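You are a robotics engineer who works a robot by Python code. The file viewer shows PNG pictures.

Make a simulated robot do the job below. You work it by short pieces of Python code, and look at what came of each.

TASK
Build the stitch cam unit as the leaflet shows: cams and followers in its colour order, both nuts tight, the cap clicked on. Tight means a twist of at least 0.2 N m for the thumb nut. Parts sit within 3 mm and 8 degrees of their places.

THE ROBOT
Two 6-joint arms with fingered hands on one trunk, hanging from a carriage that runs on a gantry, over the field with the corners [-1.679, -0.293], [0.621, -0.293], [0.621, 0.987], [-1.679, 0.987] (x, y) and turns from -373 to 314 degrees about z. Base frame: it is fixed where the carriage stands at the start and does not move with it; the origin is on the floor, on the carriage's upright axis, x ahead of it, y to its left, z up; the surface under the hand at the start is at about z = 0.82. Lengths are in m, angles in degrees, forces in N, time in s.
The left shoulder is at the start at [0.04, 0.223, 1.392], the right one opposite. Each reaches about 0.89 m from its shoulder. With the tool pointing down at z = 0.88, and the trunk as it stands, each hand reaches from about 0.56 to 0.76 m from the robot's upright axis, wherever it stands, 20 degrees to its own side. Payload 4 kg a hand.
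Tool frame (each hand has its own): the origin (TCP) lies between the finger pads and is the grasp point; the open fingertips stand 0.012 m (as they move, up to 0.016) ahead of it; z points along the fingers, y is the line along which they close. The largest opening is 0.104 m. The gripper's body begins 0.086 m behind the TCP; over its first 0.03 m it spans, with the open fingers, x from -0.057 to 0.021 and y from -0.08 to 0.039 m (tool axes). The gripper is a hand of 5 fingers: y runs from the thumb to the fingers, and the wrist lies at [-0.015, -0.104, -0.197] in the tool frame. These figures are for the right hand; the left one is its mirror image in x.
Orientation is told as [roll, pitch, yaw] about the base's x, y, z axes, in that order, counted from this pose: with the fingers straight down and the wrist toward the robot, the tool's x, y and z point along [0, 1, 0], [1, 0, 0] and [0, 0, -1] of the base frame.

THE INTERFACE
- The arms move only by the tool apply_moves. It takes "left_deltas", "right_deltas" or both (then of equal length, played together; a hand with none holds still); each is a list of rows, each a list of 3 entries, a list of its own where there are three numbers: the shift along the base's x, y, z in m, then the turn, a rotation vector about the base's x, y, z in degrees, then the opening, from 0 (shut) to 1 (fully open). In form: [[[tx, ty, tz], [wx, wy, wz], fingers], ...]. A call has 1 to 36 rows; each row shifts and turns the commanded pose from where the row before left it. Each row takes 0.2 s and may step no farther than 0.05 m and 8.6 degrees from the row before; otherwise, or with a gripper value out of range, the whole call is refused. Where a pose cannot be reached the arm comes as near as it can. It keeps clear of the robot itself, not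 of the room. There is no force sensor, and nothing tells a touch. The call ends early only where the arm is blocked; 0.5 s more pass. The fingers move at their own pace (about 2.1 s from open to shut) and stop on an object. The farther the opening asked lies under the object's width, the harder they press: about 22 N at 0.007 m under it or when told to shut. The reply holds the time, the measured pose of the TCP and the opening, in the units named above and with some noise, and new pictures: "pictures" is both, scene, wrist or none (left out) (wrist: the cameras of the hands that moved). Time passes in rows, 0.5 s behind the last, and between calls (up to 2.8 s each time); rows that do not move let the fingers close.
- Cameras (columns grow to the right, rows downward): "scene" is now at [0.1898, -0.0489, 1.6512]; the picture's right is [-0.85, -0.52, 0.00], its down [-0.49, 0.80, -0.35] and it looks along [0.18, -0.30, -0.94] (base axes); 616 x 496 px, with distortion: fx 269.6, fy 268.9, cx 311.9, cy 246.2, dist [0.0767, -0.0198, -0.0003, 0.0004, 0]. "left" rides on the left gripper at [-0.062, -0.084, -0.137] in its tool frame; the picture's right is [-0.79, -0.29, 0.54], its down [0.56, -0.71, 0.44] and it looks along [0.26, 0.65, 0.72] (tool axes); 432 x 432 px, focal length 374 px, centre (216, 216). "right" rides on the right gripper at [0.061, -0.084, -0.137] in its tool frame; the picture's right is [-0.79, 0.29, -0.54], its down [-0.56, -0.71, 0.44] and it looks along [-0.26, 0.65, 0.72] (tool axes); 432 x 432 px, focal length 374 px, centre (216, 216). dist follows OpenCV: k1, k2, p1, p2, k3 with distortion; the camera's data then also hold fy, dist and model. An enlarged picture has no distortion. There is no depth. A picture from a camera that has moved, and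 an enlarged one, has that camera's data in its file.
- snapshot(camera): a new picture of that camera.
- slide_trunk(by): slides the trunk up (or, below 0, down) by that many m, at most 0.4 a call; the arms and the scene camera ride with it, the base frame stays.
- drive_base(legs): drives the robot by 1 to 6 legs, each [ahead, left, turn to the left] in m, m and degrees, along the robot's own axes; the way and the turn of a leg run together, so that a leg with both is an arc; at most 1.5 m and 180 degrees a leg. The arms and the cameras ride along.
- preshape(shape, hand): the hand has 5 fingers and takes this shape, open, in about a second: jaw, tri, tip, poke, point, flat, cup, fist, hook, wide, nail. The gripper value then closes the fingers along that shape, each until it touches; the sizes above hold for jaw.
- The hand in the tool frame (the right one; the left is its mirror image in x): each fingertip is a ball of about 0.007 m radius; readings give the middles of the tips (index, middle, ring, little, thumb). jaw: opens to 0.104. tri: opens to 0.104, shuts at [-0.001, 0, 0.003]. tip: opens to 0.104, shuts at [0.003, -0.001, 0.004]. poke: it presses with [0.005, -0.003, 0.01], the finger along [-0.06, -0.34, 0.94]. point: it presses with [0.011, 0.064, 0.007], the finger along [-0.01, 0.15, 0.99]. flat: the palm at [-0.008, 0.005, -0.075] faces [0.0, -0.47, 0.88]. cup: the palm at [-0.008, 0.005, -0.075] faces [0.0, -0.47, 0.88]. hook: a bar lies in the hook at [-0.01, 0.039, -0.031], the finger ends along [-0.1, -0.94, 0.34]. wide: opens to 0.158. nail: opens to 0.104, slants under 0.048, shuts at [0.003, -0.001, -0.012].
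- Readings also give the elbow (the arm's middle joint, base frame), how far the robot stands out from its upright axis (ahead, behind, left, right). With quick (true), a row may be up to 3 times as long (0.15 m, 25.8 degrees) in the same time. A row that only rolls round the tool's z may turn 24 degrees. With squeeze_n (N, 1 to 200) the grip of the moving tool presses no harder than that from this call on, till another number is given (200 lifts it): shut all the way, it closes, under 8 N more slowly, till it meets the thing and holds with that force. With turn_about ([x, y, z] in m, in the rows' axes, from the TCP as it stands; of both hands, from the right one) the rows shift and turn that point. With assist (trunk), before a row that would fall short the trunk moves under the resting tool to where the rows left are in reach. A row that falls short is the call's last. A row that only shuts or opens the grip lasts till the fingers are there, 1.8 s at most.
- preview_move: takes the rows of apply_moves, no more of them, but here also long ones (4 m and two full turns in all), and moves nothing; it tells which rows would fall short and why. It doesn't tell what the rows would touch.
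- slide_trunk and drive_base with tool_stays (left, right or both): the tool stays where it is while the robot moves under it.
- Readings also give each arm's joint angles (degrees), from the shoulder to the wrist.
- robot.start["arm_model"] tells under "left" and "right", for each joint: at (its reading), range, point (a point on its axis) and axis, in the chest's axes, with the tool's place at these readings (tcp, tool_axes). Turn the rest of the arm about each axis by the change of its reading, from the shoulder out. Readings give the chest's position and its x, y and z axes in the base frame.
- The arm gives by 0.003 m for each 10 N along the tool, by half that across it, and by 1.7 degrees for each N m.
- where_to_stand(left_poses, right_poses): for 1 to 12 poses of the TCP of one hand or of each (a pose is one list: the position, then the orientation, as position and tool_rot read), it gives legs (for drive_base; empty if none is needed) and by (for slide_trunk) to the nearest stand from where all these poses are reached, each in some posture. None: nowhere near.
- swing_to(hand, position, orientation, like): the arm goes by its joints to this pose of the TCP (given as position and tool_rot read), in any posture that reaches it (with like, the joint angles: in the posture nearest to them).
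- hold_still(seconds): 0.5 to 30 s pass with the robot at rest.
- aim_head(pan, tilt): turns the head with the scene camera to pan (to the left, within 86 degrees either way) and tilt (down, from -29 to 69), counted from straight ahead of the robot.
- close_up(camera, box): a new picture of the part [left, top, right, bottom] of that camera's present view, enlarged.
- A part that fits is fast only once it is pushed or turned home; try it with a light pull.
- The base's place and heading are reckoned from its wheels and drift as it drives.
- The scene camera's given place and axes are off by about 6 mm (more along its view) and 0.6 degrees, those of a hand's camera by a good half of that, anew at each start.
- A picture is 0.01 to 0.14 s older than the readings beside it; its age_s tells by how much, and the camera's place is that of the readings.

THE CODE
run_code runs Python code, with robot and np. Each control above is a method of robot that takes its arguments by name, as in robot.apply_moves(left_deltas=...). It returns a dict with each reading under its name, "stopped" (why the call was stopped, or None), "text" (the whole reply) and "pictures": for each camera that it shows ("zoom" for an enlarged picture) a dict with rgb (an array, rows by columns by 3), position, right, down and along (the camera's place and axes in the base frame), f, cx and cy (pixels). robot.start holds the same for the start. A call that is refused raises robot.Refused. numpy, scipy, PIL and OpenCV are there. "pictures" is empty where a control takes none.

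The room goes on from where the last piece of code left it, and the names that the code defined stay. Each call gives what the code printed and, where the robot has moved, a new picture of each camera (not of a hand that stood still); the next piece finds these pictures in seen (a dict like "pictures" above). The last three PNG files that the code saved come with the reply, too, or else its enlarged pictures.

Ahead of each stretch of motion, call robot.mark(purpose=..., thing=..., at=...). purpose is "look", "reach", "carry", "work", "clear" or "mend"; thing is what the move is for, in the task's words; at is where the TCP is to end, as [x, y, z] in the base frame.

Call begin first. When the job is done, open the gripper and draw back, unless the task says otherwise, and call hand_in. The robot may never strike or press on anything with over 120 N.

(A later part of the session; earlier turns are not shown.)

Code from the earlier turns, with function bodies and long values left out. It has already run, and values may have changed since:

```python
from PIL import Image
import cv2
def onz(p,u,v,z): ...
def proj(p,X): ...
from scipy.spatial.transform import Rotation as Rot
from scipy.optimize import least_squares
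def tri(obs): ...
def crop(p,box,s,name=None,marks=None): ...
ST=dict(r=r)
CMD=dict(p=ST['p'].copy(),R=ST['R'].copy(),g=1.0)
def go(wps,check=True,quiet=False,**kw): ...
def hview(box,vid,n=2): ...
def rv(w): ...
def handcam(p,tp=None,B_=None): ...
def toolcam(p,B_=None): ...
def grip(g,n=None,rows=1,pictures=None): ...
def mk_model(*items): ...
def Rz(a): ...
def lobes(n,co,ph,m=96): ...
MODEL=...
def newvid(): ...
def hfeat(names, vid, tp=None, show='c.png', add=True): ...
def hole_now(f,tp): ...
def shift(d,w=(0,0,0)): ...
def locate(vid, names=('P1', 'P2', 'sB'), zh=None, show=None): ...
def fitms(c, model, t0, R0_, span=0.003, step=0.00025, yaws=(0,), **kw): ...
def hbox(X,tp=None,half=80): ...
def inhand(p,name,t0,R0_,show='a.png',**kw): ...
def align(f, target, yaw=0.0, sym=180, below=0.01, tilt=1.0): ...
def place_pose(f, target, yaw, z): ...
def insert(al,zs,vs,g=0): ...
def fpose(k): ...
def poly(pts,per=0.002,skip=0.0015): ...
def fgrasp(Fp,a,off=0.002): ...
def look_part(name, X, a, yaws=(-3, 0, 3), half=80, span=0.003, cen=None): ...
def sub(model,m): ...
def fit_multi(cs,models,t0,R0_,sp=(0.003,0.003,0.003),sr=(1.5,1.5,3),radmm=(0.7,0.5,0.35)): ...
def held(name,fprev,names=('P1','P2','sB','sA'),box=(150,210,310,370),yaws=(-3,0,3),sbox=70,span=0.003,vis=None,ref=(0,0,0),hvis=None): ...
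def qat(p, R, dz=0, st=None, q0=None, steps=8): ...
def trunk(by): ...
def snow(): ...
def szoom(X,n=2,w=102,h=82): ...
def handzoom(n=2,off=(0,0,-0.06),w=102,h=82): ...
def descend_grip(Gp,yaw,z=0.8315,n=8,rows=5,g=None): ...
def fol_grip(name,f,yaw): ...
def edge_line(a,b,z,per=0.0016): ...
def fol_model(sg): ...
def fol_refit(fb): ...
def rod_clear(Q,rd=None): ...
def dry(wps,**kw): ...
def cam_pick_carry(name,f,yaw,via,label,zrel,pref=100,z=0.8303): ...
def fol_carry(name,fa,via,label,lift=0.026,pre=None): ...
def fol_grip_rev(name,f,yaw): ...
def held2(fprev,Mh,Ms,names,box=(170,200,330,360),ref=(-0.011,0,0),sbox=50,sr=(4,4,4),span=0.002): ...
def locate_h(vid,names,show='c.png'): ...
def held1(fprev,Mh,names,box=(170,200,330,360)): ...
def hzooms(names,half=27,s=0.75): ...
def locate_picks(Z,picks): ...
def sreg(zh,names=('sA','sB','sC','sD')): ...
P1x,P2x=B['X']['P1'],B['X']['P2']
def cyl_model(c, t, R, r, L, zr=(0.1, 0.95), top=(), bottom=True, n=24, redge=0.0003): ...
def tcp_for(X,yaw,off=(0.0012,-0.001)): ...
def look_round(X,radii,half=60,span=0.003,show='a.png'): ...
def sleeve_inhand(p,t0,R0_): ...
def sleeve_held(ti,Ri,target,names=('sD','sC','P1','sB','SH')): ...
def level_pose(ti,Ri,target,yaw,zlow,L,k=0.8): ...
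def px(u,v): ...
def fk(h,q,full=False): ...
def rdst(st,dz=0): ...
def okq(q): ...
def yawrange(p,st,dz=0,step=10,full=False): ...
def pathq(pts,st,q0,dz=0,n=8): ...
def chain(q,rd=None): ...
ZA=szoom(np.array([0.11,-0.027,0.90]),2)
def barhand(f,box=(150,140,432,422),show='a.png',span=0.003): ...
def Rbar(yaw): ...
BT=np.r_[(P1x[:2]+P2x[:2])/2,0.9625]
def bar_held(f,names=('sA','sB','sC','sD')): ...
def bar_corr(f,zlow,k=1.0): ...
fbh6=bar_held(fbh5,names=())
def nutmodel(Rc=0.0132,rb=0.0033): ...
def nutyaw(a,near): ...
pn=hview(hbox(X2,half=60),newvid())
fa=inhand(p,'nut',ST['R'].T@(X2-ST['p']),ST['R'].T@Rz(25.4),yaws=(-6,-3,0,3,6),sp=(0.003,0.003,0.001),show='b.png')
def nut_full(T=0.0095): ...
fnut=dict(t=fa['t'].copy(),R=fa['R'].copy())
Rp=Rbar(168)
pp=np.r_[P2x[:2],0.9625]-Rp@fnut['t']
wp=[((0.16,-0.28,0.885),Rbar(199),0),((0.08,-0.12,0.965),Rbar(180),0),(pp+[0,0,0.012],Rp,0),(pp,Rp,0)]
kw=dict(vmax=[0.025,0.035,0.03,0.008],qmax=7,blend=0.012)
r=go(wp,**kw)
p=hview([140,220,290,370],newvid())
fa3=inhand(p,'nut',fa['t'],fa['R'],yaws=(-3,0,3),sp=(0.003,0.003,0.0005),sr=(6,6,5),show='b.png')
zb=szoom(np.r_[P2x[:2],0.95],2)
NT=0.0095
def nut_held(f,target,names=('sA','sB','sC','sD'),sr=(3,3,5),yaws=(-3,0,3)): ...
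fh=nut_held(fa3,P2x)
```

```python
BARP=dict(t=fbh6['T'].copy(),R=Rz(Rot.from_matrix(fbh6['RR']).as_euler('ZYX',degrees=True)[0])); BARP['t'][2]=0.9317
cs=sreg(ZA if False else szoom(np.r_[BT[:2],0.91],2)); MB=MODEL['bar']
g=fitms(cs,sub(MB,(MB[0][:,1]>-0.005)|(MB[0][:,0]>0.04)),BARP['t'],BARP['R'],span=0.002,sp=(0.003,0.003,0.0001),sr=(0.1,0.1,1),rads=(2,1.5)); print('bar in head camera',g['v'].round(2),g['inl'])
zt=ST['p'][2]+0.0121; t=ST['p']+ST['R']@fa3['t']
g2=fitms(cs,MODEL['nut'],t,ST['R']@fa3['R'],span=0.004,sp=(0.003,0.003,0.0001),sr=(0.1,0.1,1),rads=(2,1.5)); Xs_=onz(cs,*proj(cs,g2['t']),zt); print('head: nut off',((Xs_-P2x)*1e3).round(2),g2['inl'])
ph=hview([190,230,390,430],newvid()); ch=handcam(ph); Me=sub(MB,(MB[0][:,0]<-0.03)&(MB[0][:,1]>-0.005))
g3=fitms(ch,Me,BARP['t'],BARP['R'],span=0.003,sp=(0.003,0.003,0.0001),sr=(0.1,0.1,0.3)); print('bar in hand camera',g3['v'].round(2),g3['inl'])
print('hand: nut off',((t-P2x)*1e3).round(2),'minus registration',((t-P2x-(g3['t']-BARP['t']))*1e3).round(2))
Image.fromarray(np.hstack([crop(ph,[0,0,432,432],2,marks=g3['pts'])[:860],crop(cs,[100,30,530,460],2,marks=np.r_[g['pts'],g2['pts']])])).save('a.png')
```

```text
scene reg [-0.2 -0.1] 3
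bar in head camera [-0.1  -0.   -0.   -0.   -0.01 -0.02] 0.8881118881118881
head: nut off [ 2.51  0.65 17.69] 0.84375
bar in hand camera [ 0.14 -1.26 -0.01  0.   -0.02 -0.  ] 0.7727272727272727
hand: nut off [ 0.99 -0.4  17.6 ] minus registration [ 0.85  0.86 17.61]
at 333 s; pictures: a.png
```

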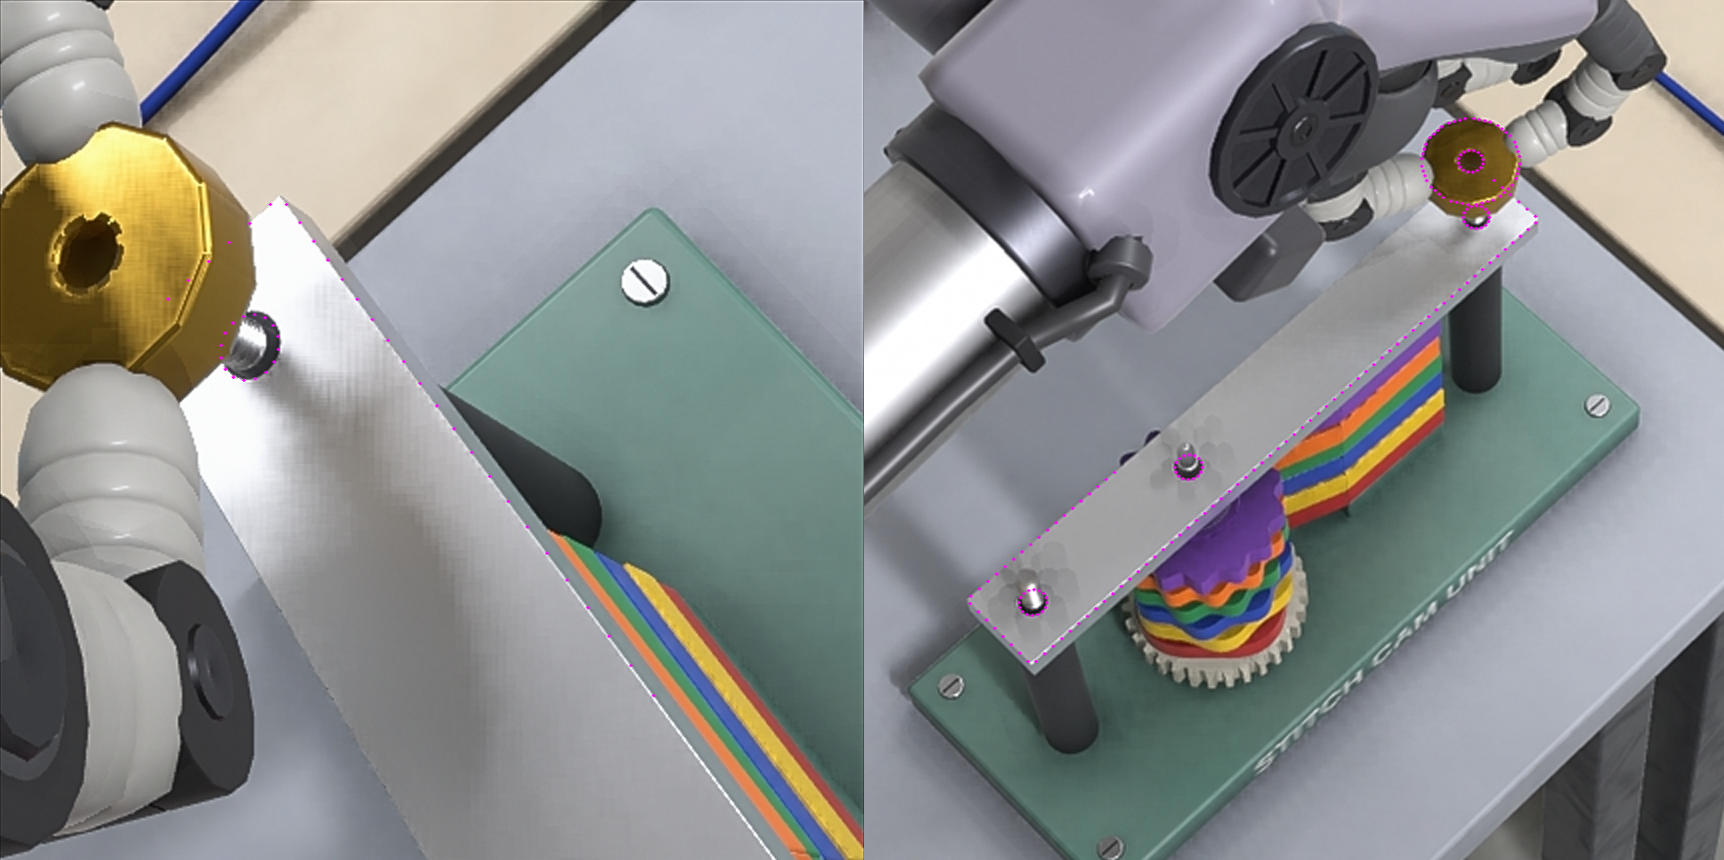

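```python
def nut_sil(c,t,R,Rc,T,drop=()):
    a=np.radians(np.arange(12)*30); P,N=poly(np.c_[Rc*np.cos(a),Rc*np.sin(a)],per=0.0008,skip=0.0012); P=np.c_[P,0*P[:,0]]; N=np.c_[N,0*N[:,0]]
    v=R.T@(c['position']-t); v[2]=0; v/=np.linalg.norm(v); s=N@v; P[s>0,2]=-T; k=np.abs(s)>0.15
    return P[k],N[k],np.c_[-N[k,1],N[k,0],0*N[k,0]]
def edge_obs(c,M,t,R,rad=4):
    P,N,T_=M; X=t+P@R.T; uv=proj(c,X); tt=proj(c,X+1e-4*T_@R.T)-uv; tt/=np.linalg.norm(tt,axis=1,keepdims=True); nn=np.c_[tt[:,1],-tt[:,0]]
    s=np.arange(-rad,rad+0.01,0.25); U=(uv[:,None]+s[None,:,None]*nn[:,None]-0.5).astype(np.float32); im=cv2.GaussianBlur(c['rgb'].astype(np.float32),(0,0),0.6)
    v=cv2.remap(im,U[...,0],U[...,1],cv2.INTER_LINEAR); y=(v[...,0]-v[...,2])/(v[...,0]+v[...,2]+10)   # yellowness
    g=np.abs(np.gradient(y,axis=1)); i=g.argmax(1); w=g**2*(np.abs(s[None]-s[i][:,None])<1.6); so=(w*s).sum(1)/w.sum(1)
    return uv+so[:,None]*nn,nn,g.max(1)>0.02
def sil_fit(c,t,R,Rc,T,free,sig):
    x=np.r_[0,0,0,0,0,0,Rc*1e3,T*1e3].astype(float); x0=x.copy()
    def build(x): return t+x[:3]*1e-3, R@rv(np.radians(x[3:6]))
    for rad in (7,4,3):
        tt,RR=build(x); M=nut_sil(c,tt,RR,x[6]*1e-3,x[7]*1e-3); E,nn,ok=edge_obs(c,M,tt,RR,rad); U=M[0].copy(); U[:,:2]/=x[6]; U[:,2]/=x[7]
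        def f(z):
            xx=x0.copy(); xx[free]=z; t_,R_=build(xx); uv=proj(c,t_+(U*[xx[6],xx[6],xx[7]])@R_.T); return np.r_[np.sum((uv-E)*nn,1)[ok]/0.4,(z-x0[free])/sig]
        s=least_squares(f,x[free],loss='cauchy'); x[free]=s.x
    print(x.round(2),'rms',np.median(np.abs(s.fun[:ok.sum()]))*0.4,ok.sum()); return build(x),x,E[ok]
(t_,R_),x,E=sil_fit(handcam(pn),np.array([0.1716,-0.311,0.8297]),Rz(25.4),0.0138,0.009,[0,1,5,6,7],np.array([3,3,3,1,1]))
a1=crop(pn,[0,0,432,432],2,marks=E); p=hview([140,220,290,370],newvid())
(t2_,R2_),x2,E2=sil_fit(toolcam(p),fa3['t'],fa3['R'],x[6]*1e-3,x[7]*1e-3,[0,1,2,3,4,5],np.array([5,5,5,1,1,3])); print(t2_*1e3)
Image.fromarray(np.hstack([a1,crop(p,[0,0,432,432],2,marks=E2)])).save('a.png')
```

```text
[ 0.14  0.04  0.    0.    0.   -0.31 13.91  7.94] rms 0.2059615195994955 90
[-0.55 -0.31 -0.03 -0.83  0.04  0.41 13.91  7.94] rms 0.11820712705228678 74
[ -3.2283   0.6198 -12.0217]
at 333 s; pictures: a.png
```

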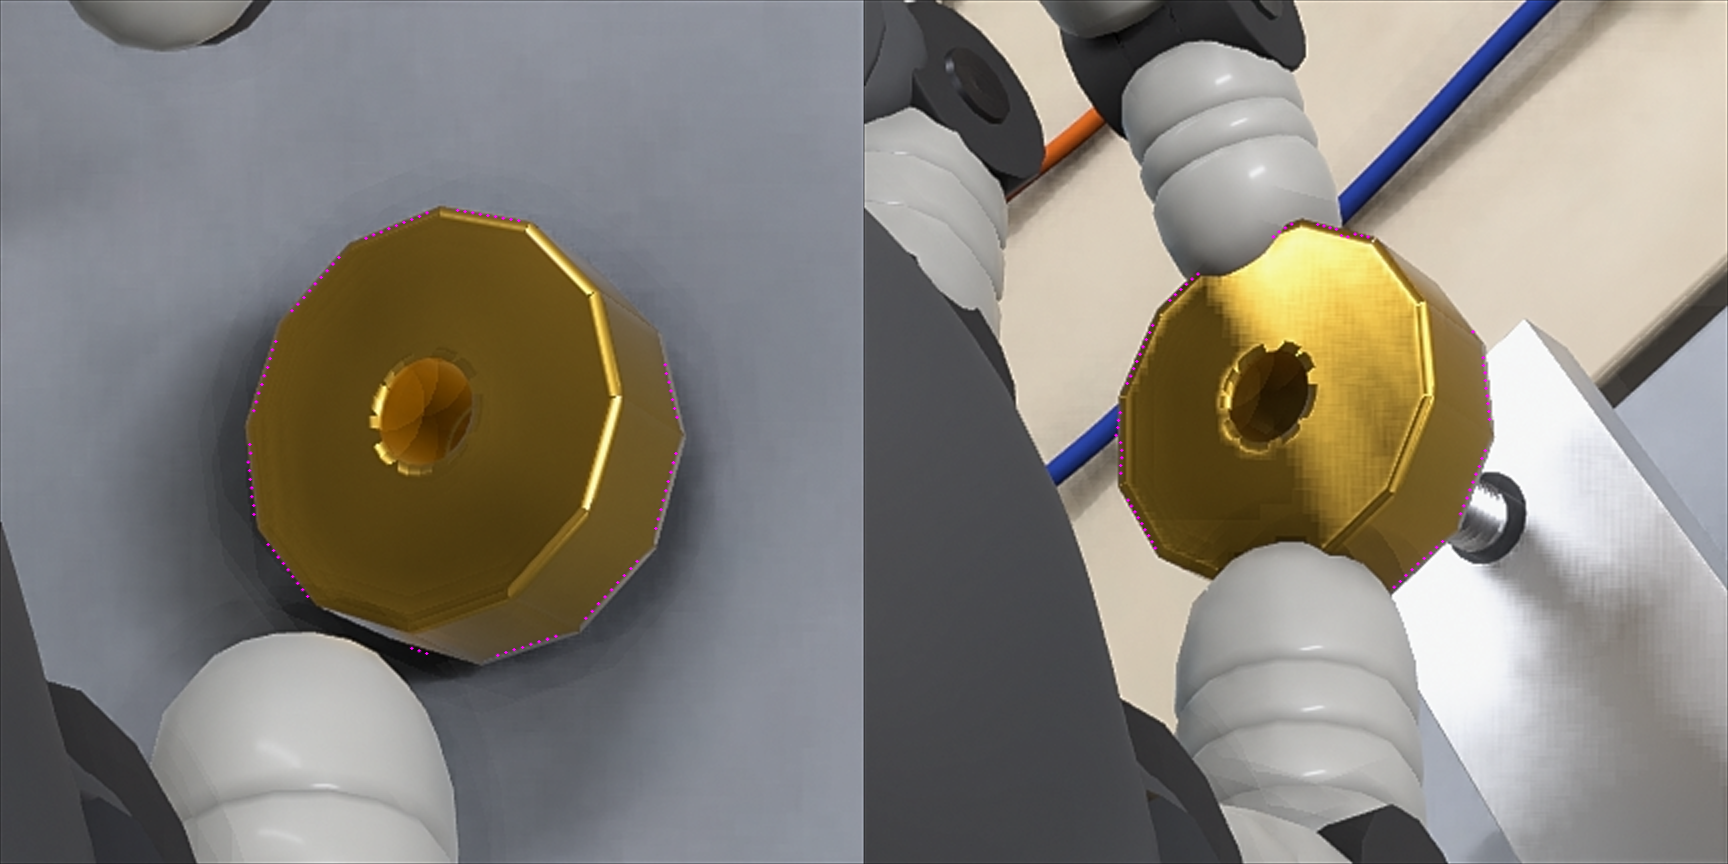

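```python
zb=szoom(np.r_[0.5*P2x[:2]+0.5*BT[:2],0.91],3); cs=sreg(zb)
g=fitms(cs,sub(MB,(MB[0][:,1]>-0.005)|(MB[0][:,0]>0.04)),BARP['t'],BARP['R'],span=0.002,sp=(0.003,0.003,0.0001),sr=(0.1,0.1,1),rads=(2,1.5)); print('bar in head camera',g['v'].round(2),g['inl'])
Tn=ST['p']+ST['R']@t2_; Rn_=ST['R']@R2_
(t3,R3),x3,E3=sil_fit(cs,Tn+[0.001,0.001,0],Rn_,0.01391,0.00794,[0,1],np.array([3,3]))
print('head off',((t3-P2x)*1e3).round(2),'hand off',((Tn-P2x-(g3['t']-BARP['t']))*1e3).round(2),'tilt',Rot.from_matrix(Rn_).as_euler('ZYX',degrees=True))
u,w=proj(cs,t3).round(); crop(cs,[u-45,w-40,u+45,w+50],10,'a.png',marks=np.r_[E3,proj(cs,t3+nut_sil(cs,t3,R3,0.01391,0.00794)[0][::3]@R3.T)]);
```

```text
scene reg [-0.2 -0.2] 2
bar in head camera [-0.1   0.01 -0.   -0.   -0.01 -0.02] 0.8881118881118881
[-0.56  0.34  0.    0.    0.    0.   13.91  7.94] rms 1.5831998421055264 96
head off [ 1.84  1.42 17.63] hand off [ 1.26  1.34 17.64] tilt [-12.8186   0.5007  -2.3326]
at 333 s; pictures: a.png
```

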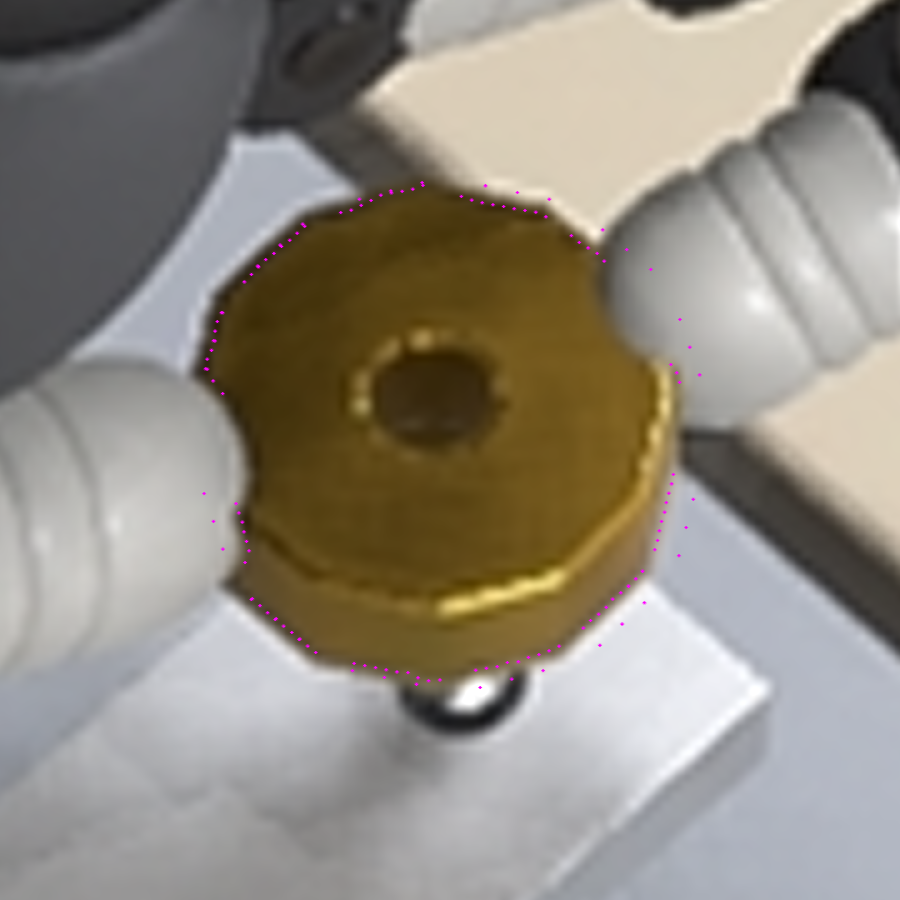

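```python
tn=np.array([-0.0030,0.0006,-0.0125]); Xn=CMD['p']+CMD['R']@tn+[-0.0018,-0.0009,-0.0045]; Rp=Rbar(125)
r=go([(Xn-Rp@tn,Rp,0)],wmax=7.5,qmax=8,ease=True)
fh=nut_held(dict(t=fa['t'],R=fa['R']),P2x,names=('sC','sD'),sr=(1.5,1.5,5)); al=align(fh,P2x,sym=0,below=0.009,tilt=0.7); print(fh['t']*1e3)
```

```text
t=334.7 7 rows; at [ 0.0245 -0.0307  0.9489] [-0.3, -1.3, 124.8] err mm [ 0.9 -1.4  3.1] w 0.0195 q [21.2, 24.3, 0.0, 71.8, 57.2, -77.9, -65.6] chest [0.5514, 0.3434, 1.4638]
in tool [ -2.73   0.82 -12.13] change [ 0.1  0.2 -0.  -0.6 -0.2  0.1] inl 0.70
  sC off mm [-0.51 -0.81] r 3.41 inl 0.79 
  sD off mm [-0.69 -2.17] r 3.36 inl 0.38 REJECTED
  true-read mm [ 0.02  0.85 -0.4 ] [-0.02 -0.09  0.  ] n 1 4 scene shift px [-0.5 -0.2] max res 0.5
  scene reg [-0.6 -0.2] 2
  head shift [3.06 0.31] inl 0.86 miss 0.56 crossing moves it [ 3.22 -0.95  3.71]
  joint [ 0.33 -0.02  0.73] [ 0.58 -2.43 -0.38] [0.64, 0.78] top z 0.9651
  off mm [ 2.88 -1.88] yaw 0.0 tilt [-0.8  0.8] lower face z 0.9561
[ -5.1241  -1.9073 -16.6112]
at 335 s; pictures: scene, left, a.png
```

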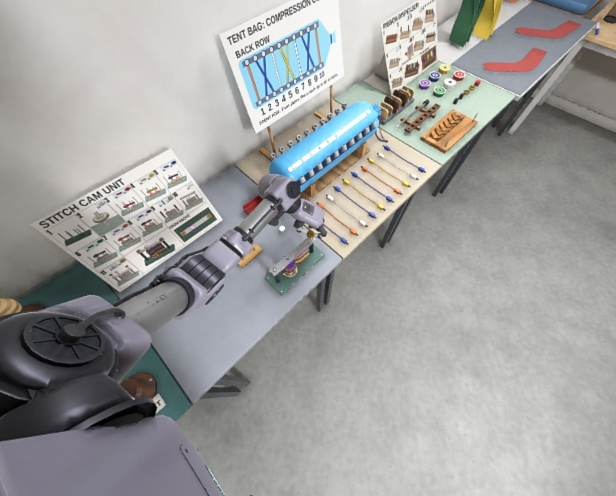

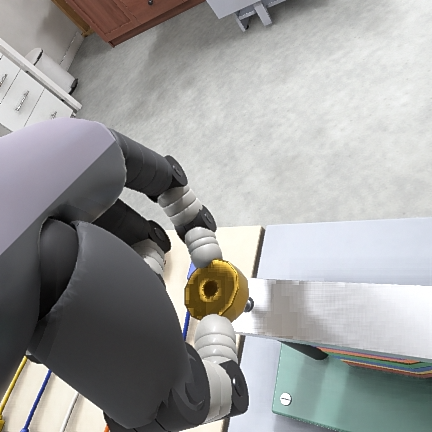

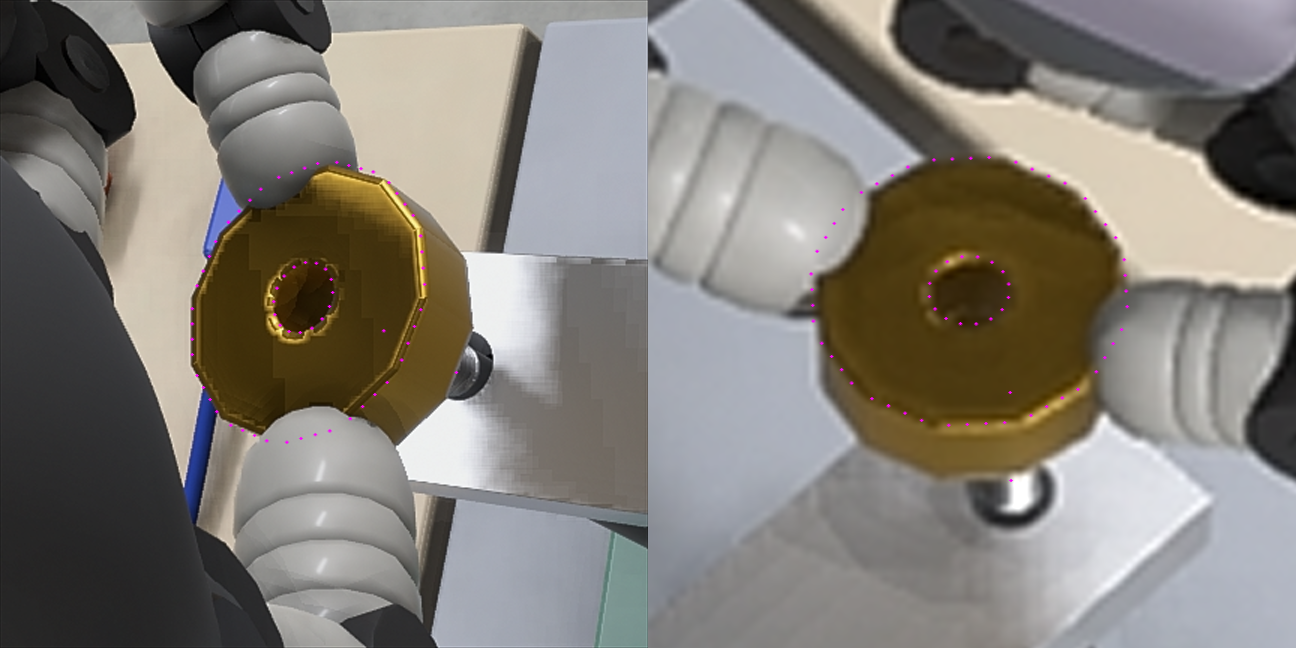

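```python
MODEL['nut']=nutmodel(0.0133,0.0033); NT=0.013
Rlev=ST['R'].T@Rz(Rot.from_matrix(fh['RR']).as_euler('ZYX',degrees=True)[0])
fh=nut_held(dict(t=fh['t'],R=Rlev),P2x,names=('sC','sD'),sr=(1,1,5)); al=align(fh,P2x,sym=0,below=NT,tilt=0.5); print(fh['t']*1e3)
```

```text
in tool [ -4.8   -1.77 -16.57] change [-0.1 -0.3 -0.   0.1 -0.2  0.7] inl 0.52
  sC off mm [-0.51 -0.81] r 3.41 inl 0.79 
  sD off mm [-0.82 -1.93] r 3.50 inl 0.33 REJECTED
  true-read mm [ 0.03  0.85 -0.4 ] [-0.02 -0.09  0.  ] n 1 4 scene shift px [-0.5 -0.2] max res 0.5
  scene reg [-0.6 -0.2] 2
  head shift [0.16 0.31] inl 0.84 miss 0.28 crossing moves it [0.26 0.01 0.12]
  joint [-0.08 -0.06 -0.08] [ 0.38  0.64 -0.05] [0.55, 0.73] top z 0.9651
  off mm [ 2.48 -2.15] yaw 0.0 tilt [-0.1 -0.2] lower face z 0.9521
[ -4.9216  -1.9186 -16.6086]
at 335 s; pictures: a.png
```

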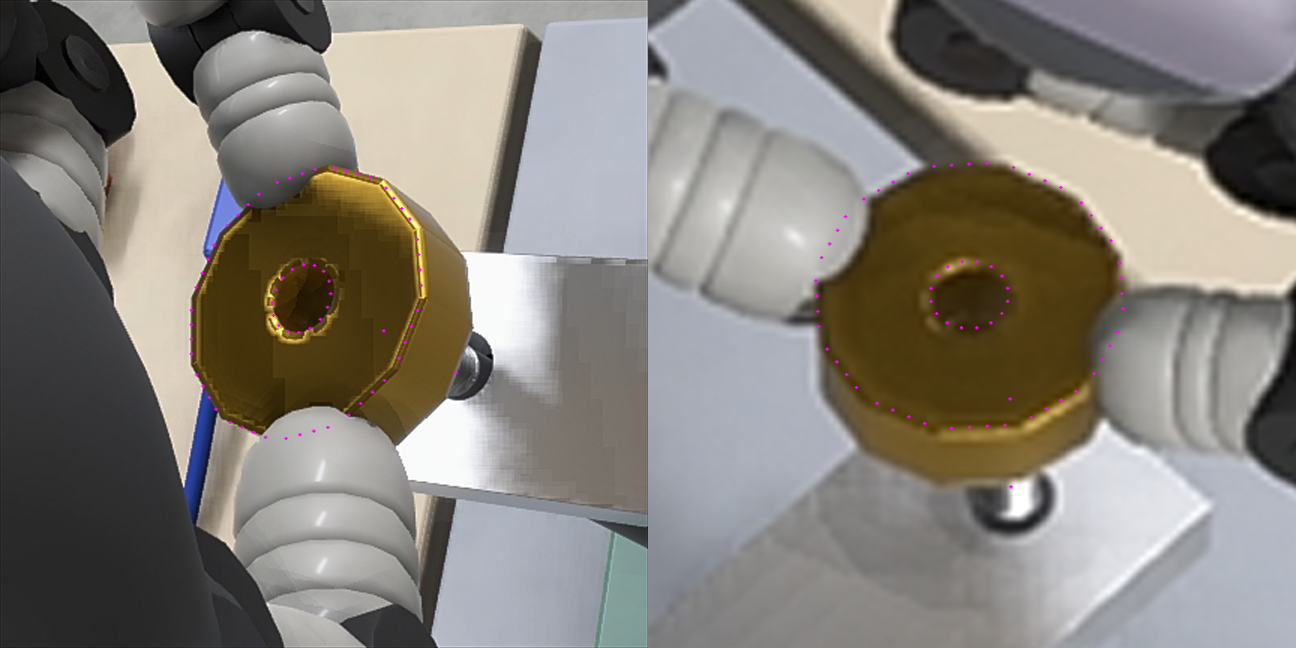

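```python
p1=al[0]+[-0.0003,0.0002,-0.0037]
r=go([(al[0]+[0,0,-0.001],None,0),(p1,None,0)],vmax=0.003,ease=False,blend=0.0005)
fh=nut_held(fh,P2x,names=('sC','sD'),sr=(1,1,5)); al=align(fh,P2x,sym=0,below=NT,tilt=0.0); print(fh['t']*1e3)
```

```text
t=335.7 3 rows; at [ 0.0212 -0.0287  0.944 ] [-0.3, -1.3, 124.9] err mm [ 0.4 -1.7  1.9] w 0.0185 q [21.9, 23.7, 0.0, 70.4, 56.7, -77.5, -66.2] chest [0.5514, 0.3435, 1.4638]
in tool [ -5.03  -3.14 -17.06] change [ 1.2  0.1  0.4 -0.   1.2 -0.2] inl 0.70
  sC off mm [-0.86 -0.35] r 3.40 inl 0.81 
  sD off mm [-0.47 -2.07] r 3.49 inl 0.46 REJECTED
  true-read mm [0.36 0.27 0.06] [ 0.02 -0.17 -0.01] n 1 4 scene shift px [-0.3  0.1] max res 0.7
  scene reg [-0.3  0.1] 2
  head shift [-0.19  0.25] inl 0.94 miss 0.2 crossing moves it [-0.11  0.11 -0.29]
  joint [-0.08 -0.11  0.04] [ 0.87  0.16 -0.21] [0.69, 0.77] top z 0.9608
  off mm [-0.07 -1.25] yaw 0.0 tilt [-0. -0.] lower face z 0.9478
[ -4.8774  -3.0311 -16.8042]
at 336 s; pictures: scene, left, a.png
```

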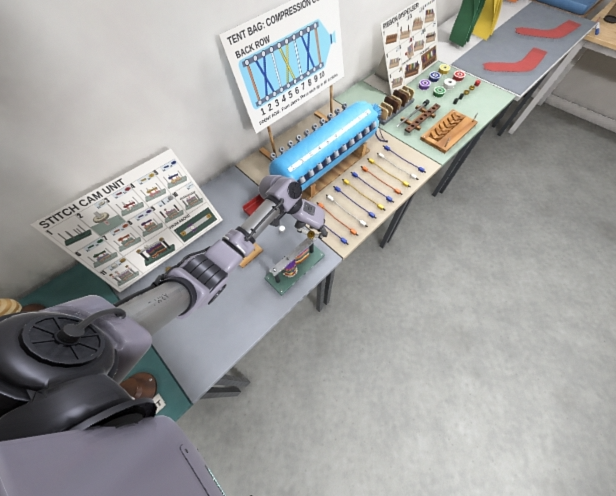

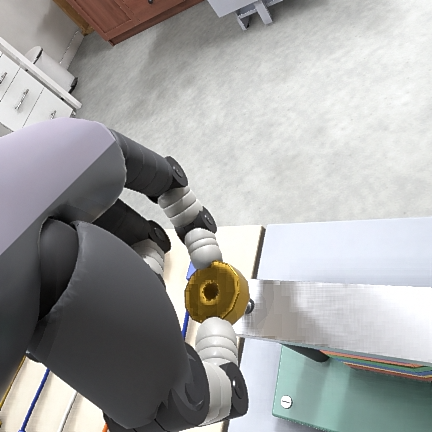

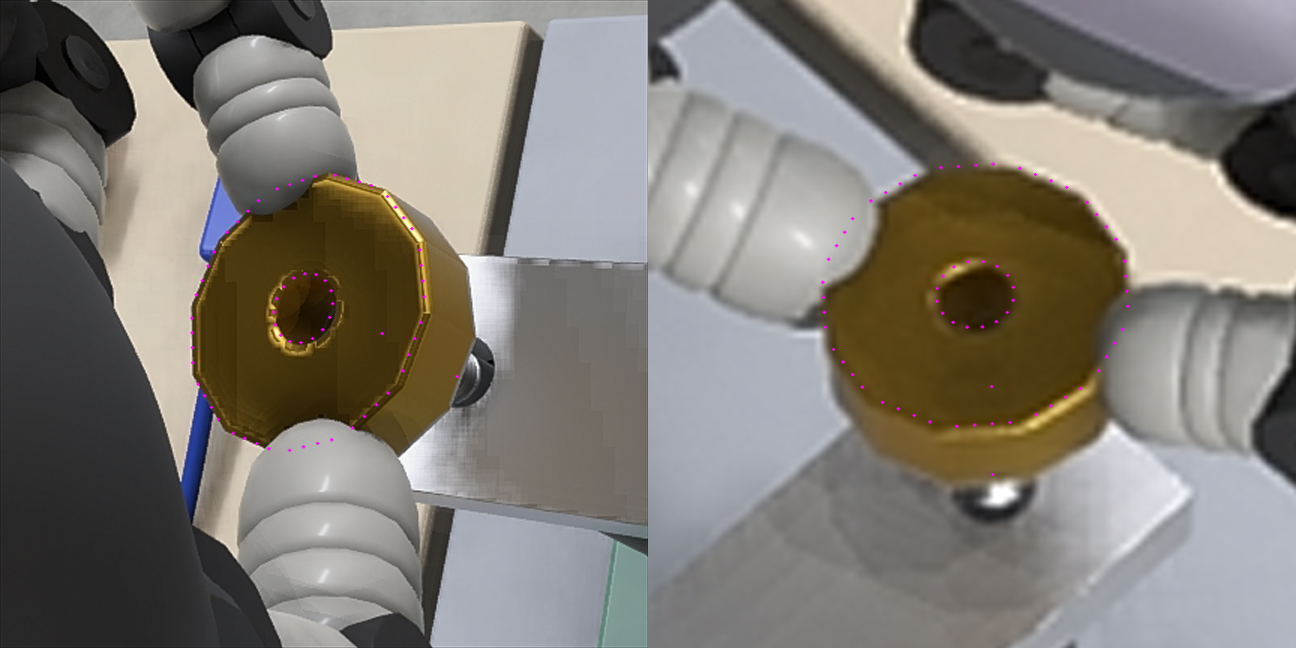

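```python
p1=CMD['p']+[0.0001,0.0011,0]
r=go([(p1,None,0),(p1+[0,0,-0.003],None,0)],vmax=0.0015,ease=False,blend=0.0003); print(r['left_fingertips'])
fh=nut_held(fh,P2x,names=('sC','sD'),sr=(2,2,5)); al=align(fh,P2x,sym=0,below=NT,tilt=1.0); print(fh['t']*1e3)
```

```text
t=336.7 3 rows; at [ 0.0231 -0.0261  0.9414] [-0.3, -1.3, 124.9] err mm [ 2.2 -0.2  2.3] w 0.0185 q [21.7, 23.4, 0.0, 70.3, 56.4, -77.1, -66.4] chest [0.5514, 0.3434, 1.4638]
[[-0.0068, 0.0127, -0.0135], [0.0103, -0.0025, -0.0582], [0.0267, -0.0051, -0.0649], [0.0423, -0.0066, -0.0708], [0.0005, -0.0206, -0.0124]]
in tool [ -4.95  -3.28 -17.13] change [ 0.2  0.1  0.3 -0.3 -0.  -0.3] inl 0.70
  sC off mm [0.2  0.42] r 3.39 inl 0.79 
  sD off mm [-0.85 -2.22] r 3.48 inl 0.54 REJECTED
  true-read mm [-0.61 -0.33 -0.08] [-0.03 -0.15 -0.  ] n 1 4 scene shift px [-0.2 -0.3] max res 0.4
  scene reg [-0.2 -0.2] 2
  head shift [-0.34  0.27] inl 0.92 miss 0.2 crossing moves it [-0.27  0.16 -0.49]
  joint [-0.1  -0.13 -0.09] [ 1.    0.76 -0.31] [0.52, 0.77] top z 0.9578
  off mm [0.48 0.8 ] yaw 0.0 tilt [-2.9 -2. ] lower face z 0.9449
[ -4.6651  -3.0628 -16.5487]
at 337 s; pictures: scene, left, a.png
```

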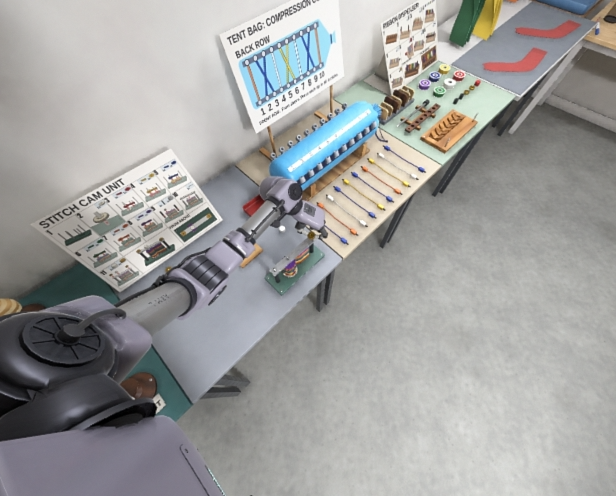

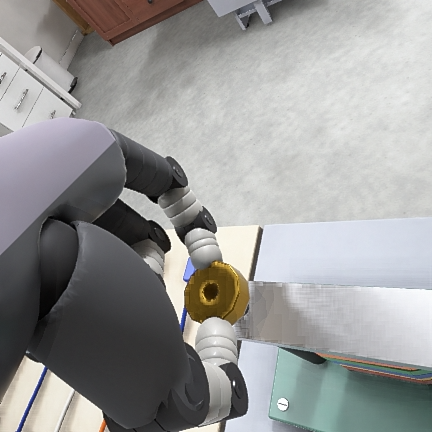

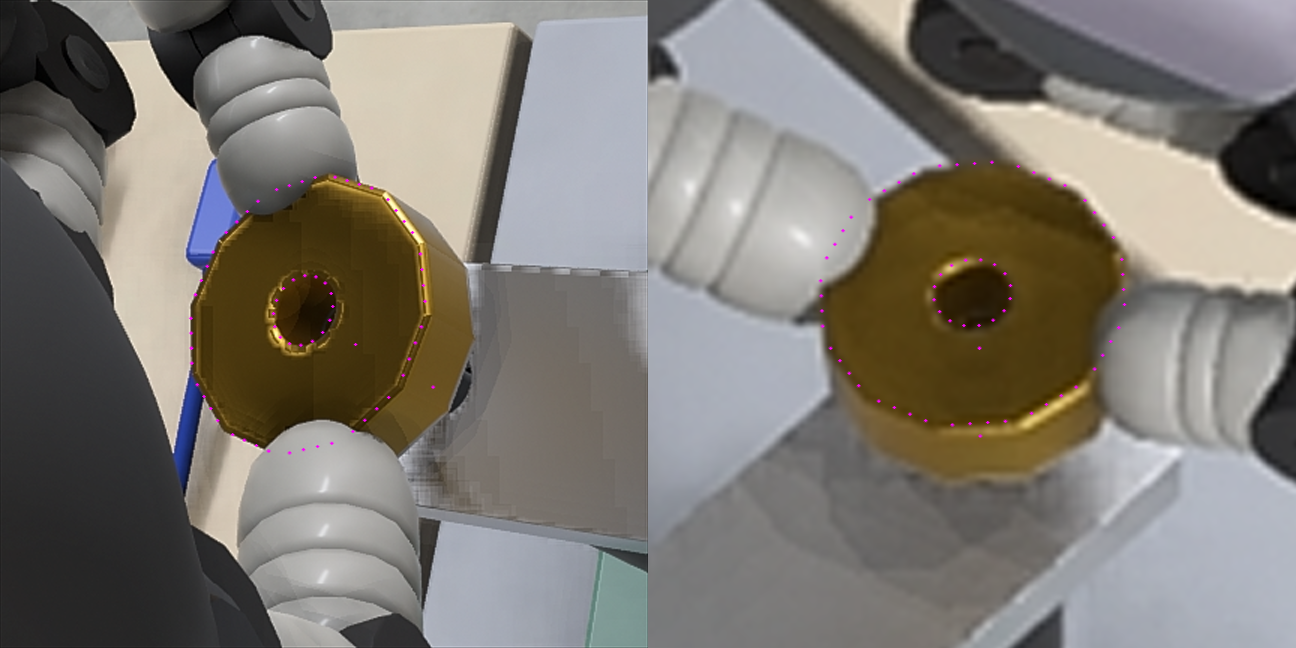

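```python
(t_,R_),x,E=sil_fit(handcam(pn),np.array([0.1735,-0.309,0.8333]),Rz(25.4),0.0135,0.008,[0,1,5,6,7],np.array([3,3,3,1,1])); RCN,TN=x[6]*1e-3,x[7]*1e-3
def nut_tilt(f):
    p=hview([140,220,290,370],newvid()); Rl=ST['R'].T@Rz(Rot.from_matrix(ST['R']@f['R']).as_euler('ZYX',degrees=True)[0])
    (t,R),x,E=sil_fit(toolcam(p),f['t'],Rl,RCN,TN,[0,1,2,3,4,5],np.array([3,3,0.7,4,4,3])); z=(ST['R']@R)[:,2]; print('  outline: t',(t*1e3).round(2),'axis leans (x,y) deg',np.degrees(z[:2]).round(1)); crop(p,[0,0,432,432],2,'b.png',marks=E); return t,R
t_,R_=nut_tilt(fh); print(np.degrees(fh['RR'][:2,2]))
```

```text
[-0.38  0.12  0.    0.    0.   -0.33 13.57  7.72] rms 0.17990781342078765 80
[ 0.28  0.55  1.65 -2.51  4.37  0.1  13.57  7.72] rms 0.058183991718328824 56
  outline: t [ -4.38  -2.51 -14.9 ] axis leans (x,y) deg [ 4.5 -2.3]
[ 2.0155 -2.8779]
at 337 s; pictures: b.png
```

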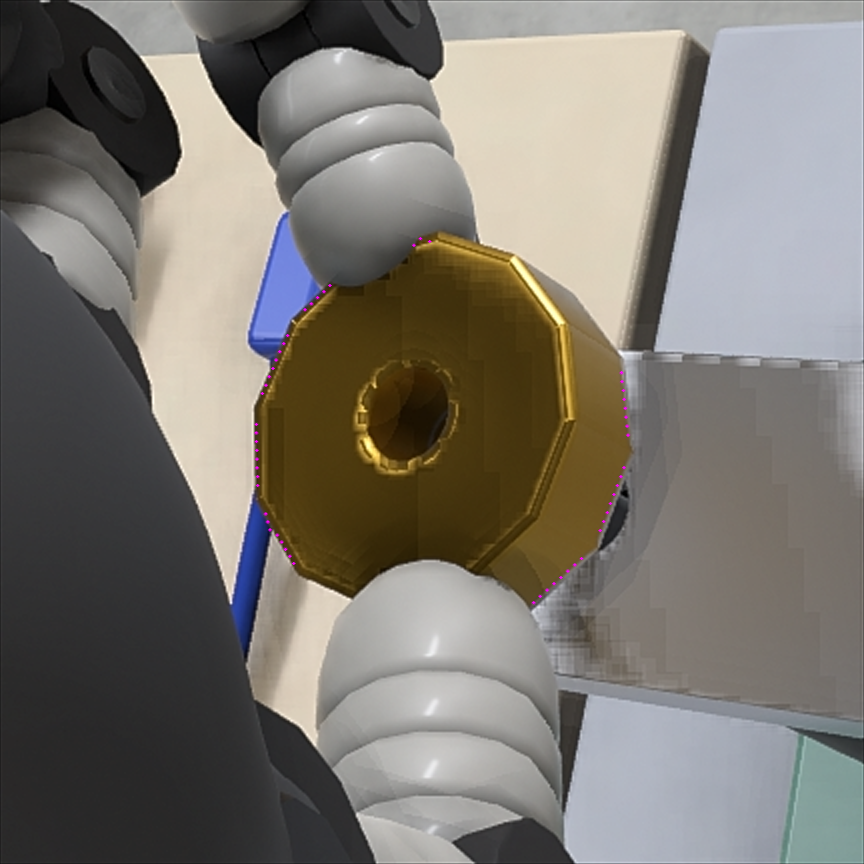

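```python
zn=np.r_[np.radians([3.2,-2.4]),1]; W=rv(np.cross(zn,[0,0,1.])); piv=np.r_[P2x[:2],0.946]; d=W@(ST['p']-piv)+piv-ST['p']
p1=CMD['p']+d+[-0.0004,-0.0006,0]; R1=W@CMD['R']
r=go([(p1,R1,0),(p1+[0,0,-0.005],R1,0)],vmax=0.002,wmax=2.5,ease=False,blend=0.0003); print(r['left_fingertips'])
fh['R']=ST['R'].T@Rz(Rot.from_matrix(fh['RR']).as_euler('ZYX',degrees=True)[0])
fh=nut_held(fh,P2x,names=('sC','sD'),sr=(2,2,5)); al=align(fh,P2x,sym=0,below=NT,tilt=1.0); print(fh['t']*1e3); _=nut_tilt(fh)
```

```text
t=338.0 5 rows; at [ 0.0233 -0.027   0.9365] [-1.6, 2.7, 124.8] err mm [ 2.5 -0.3  2.6] w 0.0191 q [24.0, 21.5, 0.0, 67.5, 51.3, -79.4, -65.5] chest [0.5514, 0.3435, 1.4638]
[[-0.0069, 0.0131, -0.0124], [0.0103, -0.0025, -0.0582], [0.0267, -0.0051, -0.0649], [0.0423, -0.0066, -0.0708], [0.0002, -0.0212, -0.0134]]
in tool [ -4.57  -2.4  -16.26] change [-0.6 -0.1 -0.3  1.1 -0.9  0.2] inl 0.52
  sC off mm [1.   0.08] r 3.38 inl 0.79 
  sD off mm [-2.61  1.52] r 3.54 inl 0.46 REJECTED
  true-read mm [-0.79 -0.1   1.1 ] [ 0.01 -0.1  -0.02] n 1 4 scene shift px [ 0.  -0.1] max res 10.8
  scene reg [ 0.  -0.1] 2
  head shift [0.19 0.23] inl 0.91 miss 0.22 crossing moves it [ 0.27 -0.02  0.21]
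  joint [-0.16  0.   -0.08] [ 0.15 -0.06 -0.1 ] [0.56, 0.78] top z 0.9542
  off mm [0.02 0.68] yaw 0.0 tilt [-0.   1.5] lower face z 0.9412
[ -4.659   -2.4788 -16.3728]
[ 0.12  0.48  1.38 -1.06 -0.97  0.34 13.57  7.72] rms 0.10935379002709066 56
  outline: t [ -4.54  -2.   -14.99] axis leans (x,y) deg [0.4 1.4]
at 338 s; pictures: scene, left, a.png, b.png
```

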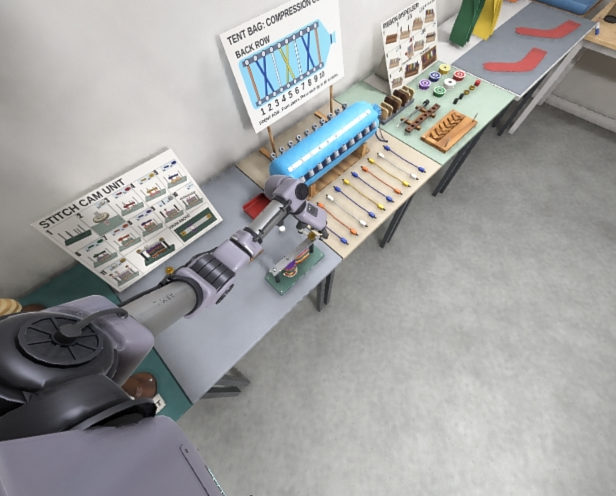

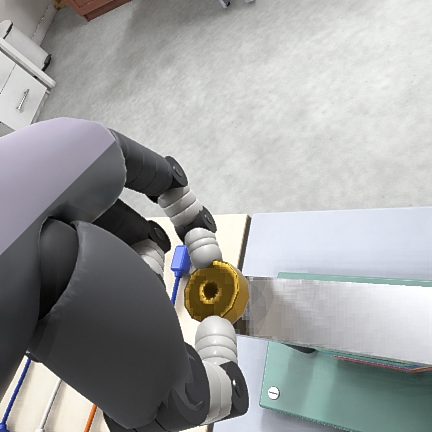

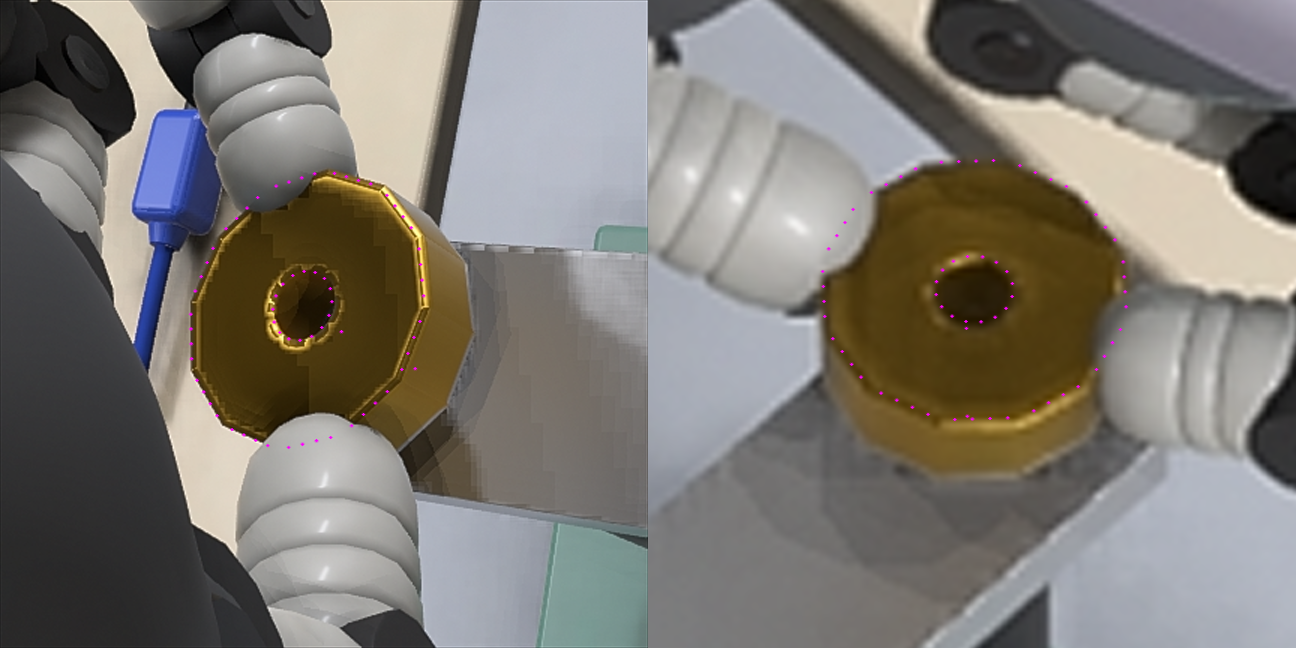

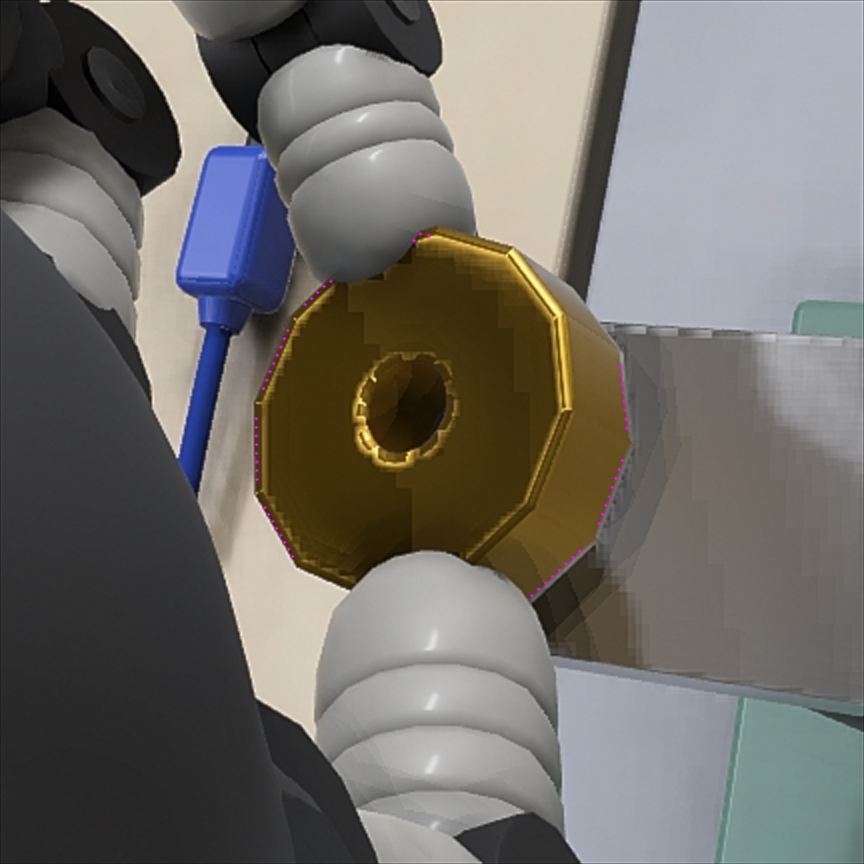

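```python
r=go([(CMD['p']+[0,-0.0003,-0.005],None,0)],vmax=0.0025,ease=False); print(r['left_fingertips'])
fh=nut_held(fh,P2x,names=('sC',),sr=(2,2,5)); al=align(fh,P2x,sym=0,below=NT,tilt=1.0); print(fh['t']*1e3)
```

```text
t=339.0 3 rows; at [ 0.0216 -0.0275  0.9326] [-1.6, 2.7, 124.8] err mm [ 0.8 -0.5  3.7] w 0.0191 q [24.2, 21.3, 0.0, 66.4, 51.2, -78.8, -66.3] chest [0.5514, 0.3433, 1.4639]
[[-0.0074, 0.0129, -0.0133], [0.0103, -0.0025, -0.0582], [0.0267, -0.0051, -0.0649], [0.0423, -0.0066, -0.0708], [0.0002, -0.0212, -0.0134]]
in tool [ -4.57  -2.56 -16.47] change [ 0.1 -0.1  0.1  0.2  0.6  0.2] inl 0.53
  sC off mm [-1.41  0.04] r 3.41 inl 0.79 
  true-read mm [ 1.03 -0.08  0.17] [-0.   -0.12 -0.01] n 1 4 scene shift px [-0.4 -0.3] max res 14.3
  scene reg [-0.5 -0.3] 2
  head shift [0.37 0.58] inl 0.94 miss 0.56 crossing moves it [ 0.55 -0.    0.35]
  joint [-0.18 -0.08  0.02] [ 0.28  0.36 -0.2 ] [0.52, 0.64] top z 0.9498
  off mm [0.36 0.19] yaw 0.0 tilt [-0.9  1.1] lower face z 0.9368
[ -4.8392  -2.8584 -16.8178]
at 339 s; pictures: scene, left, a.png
```

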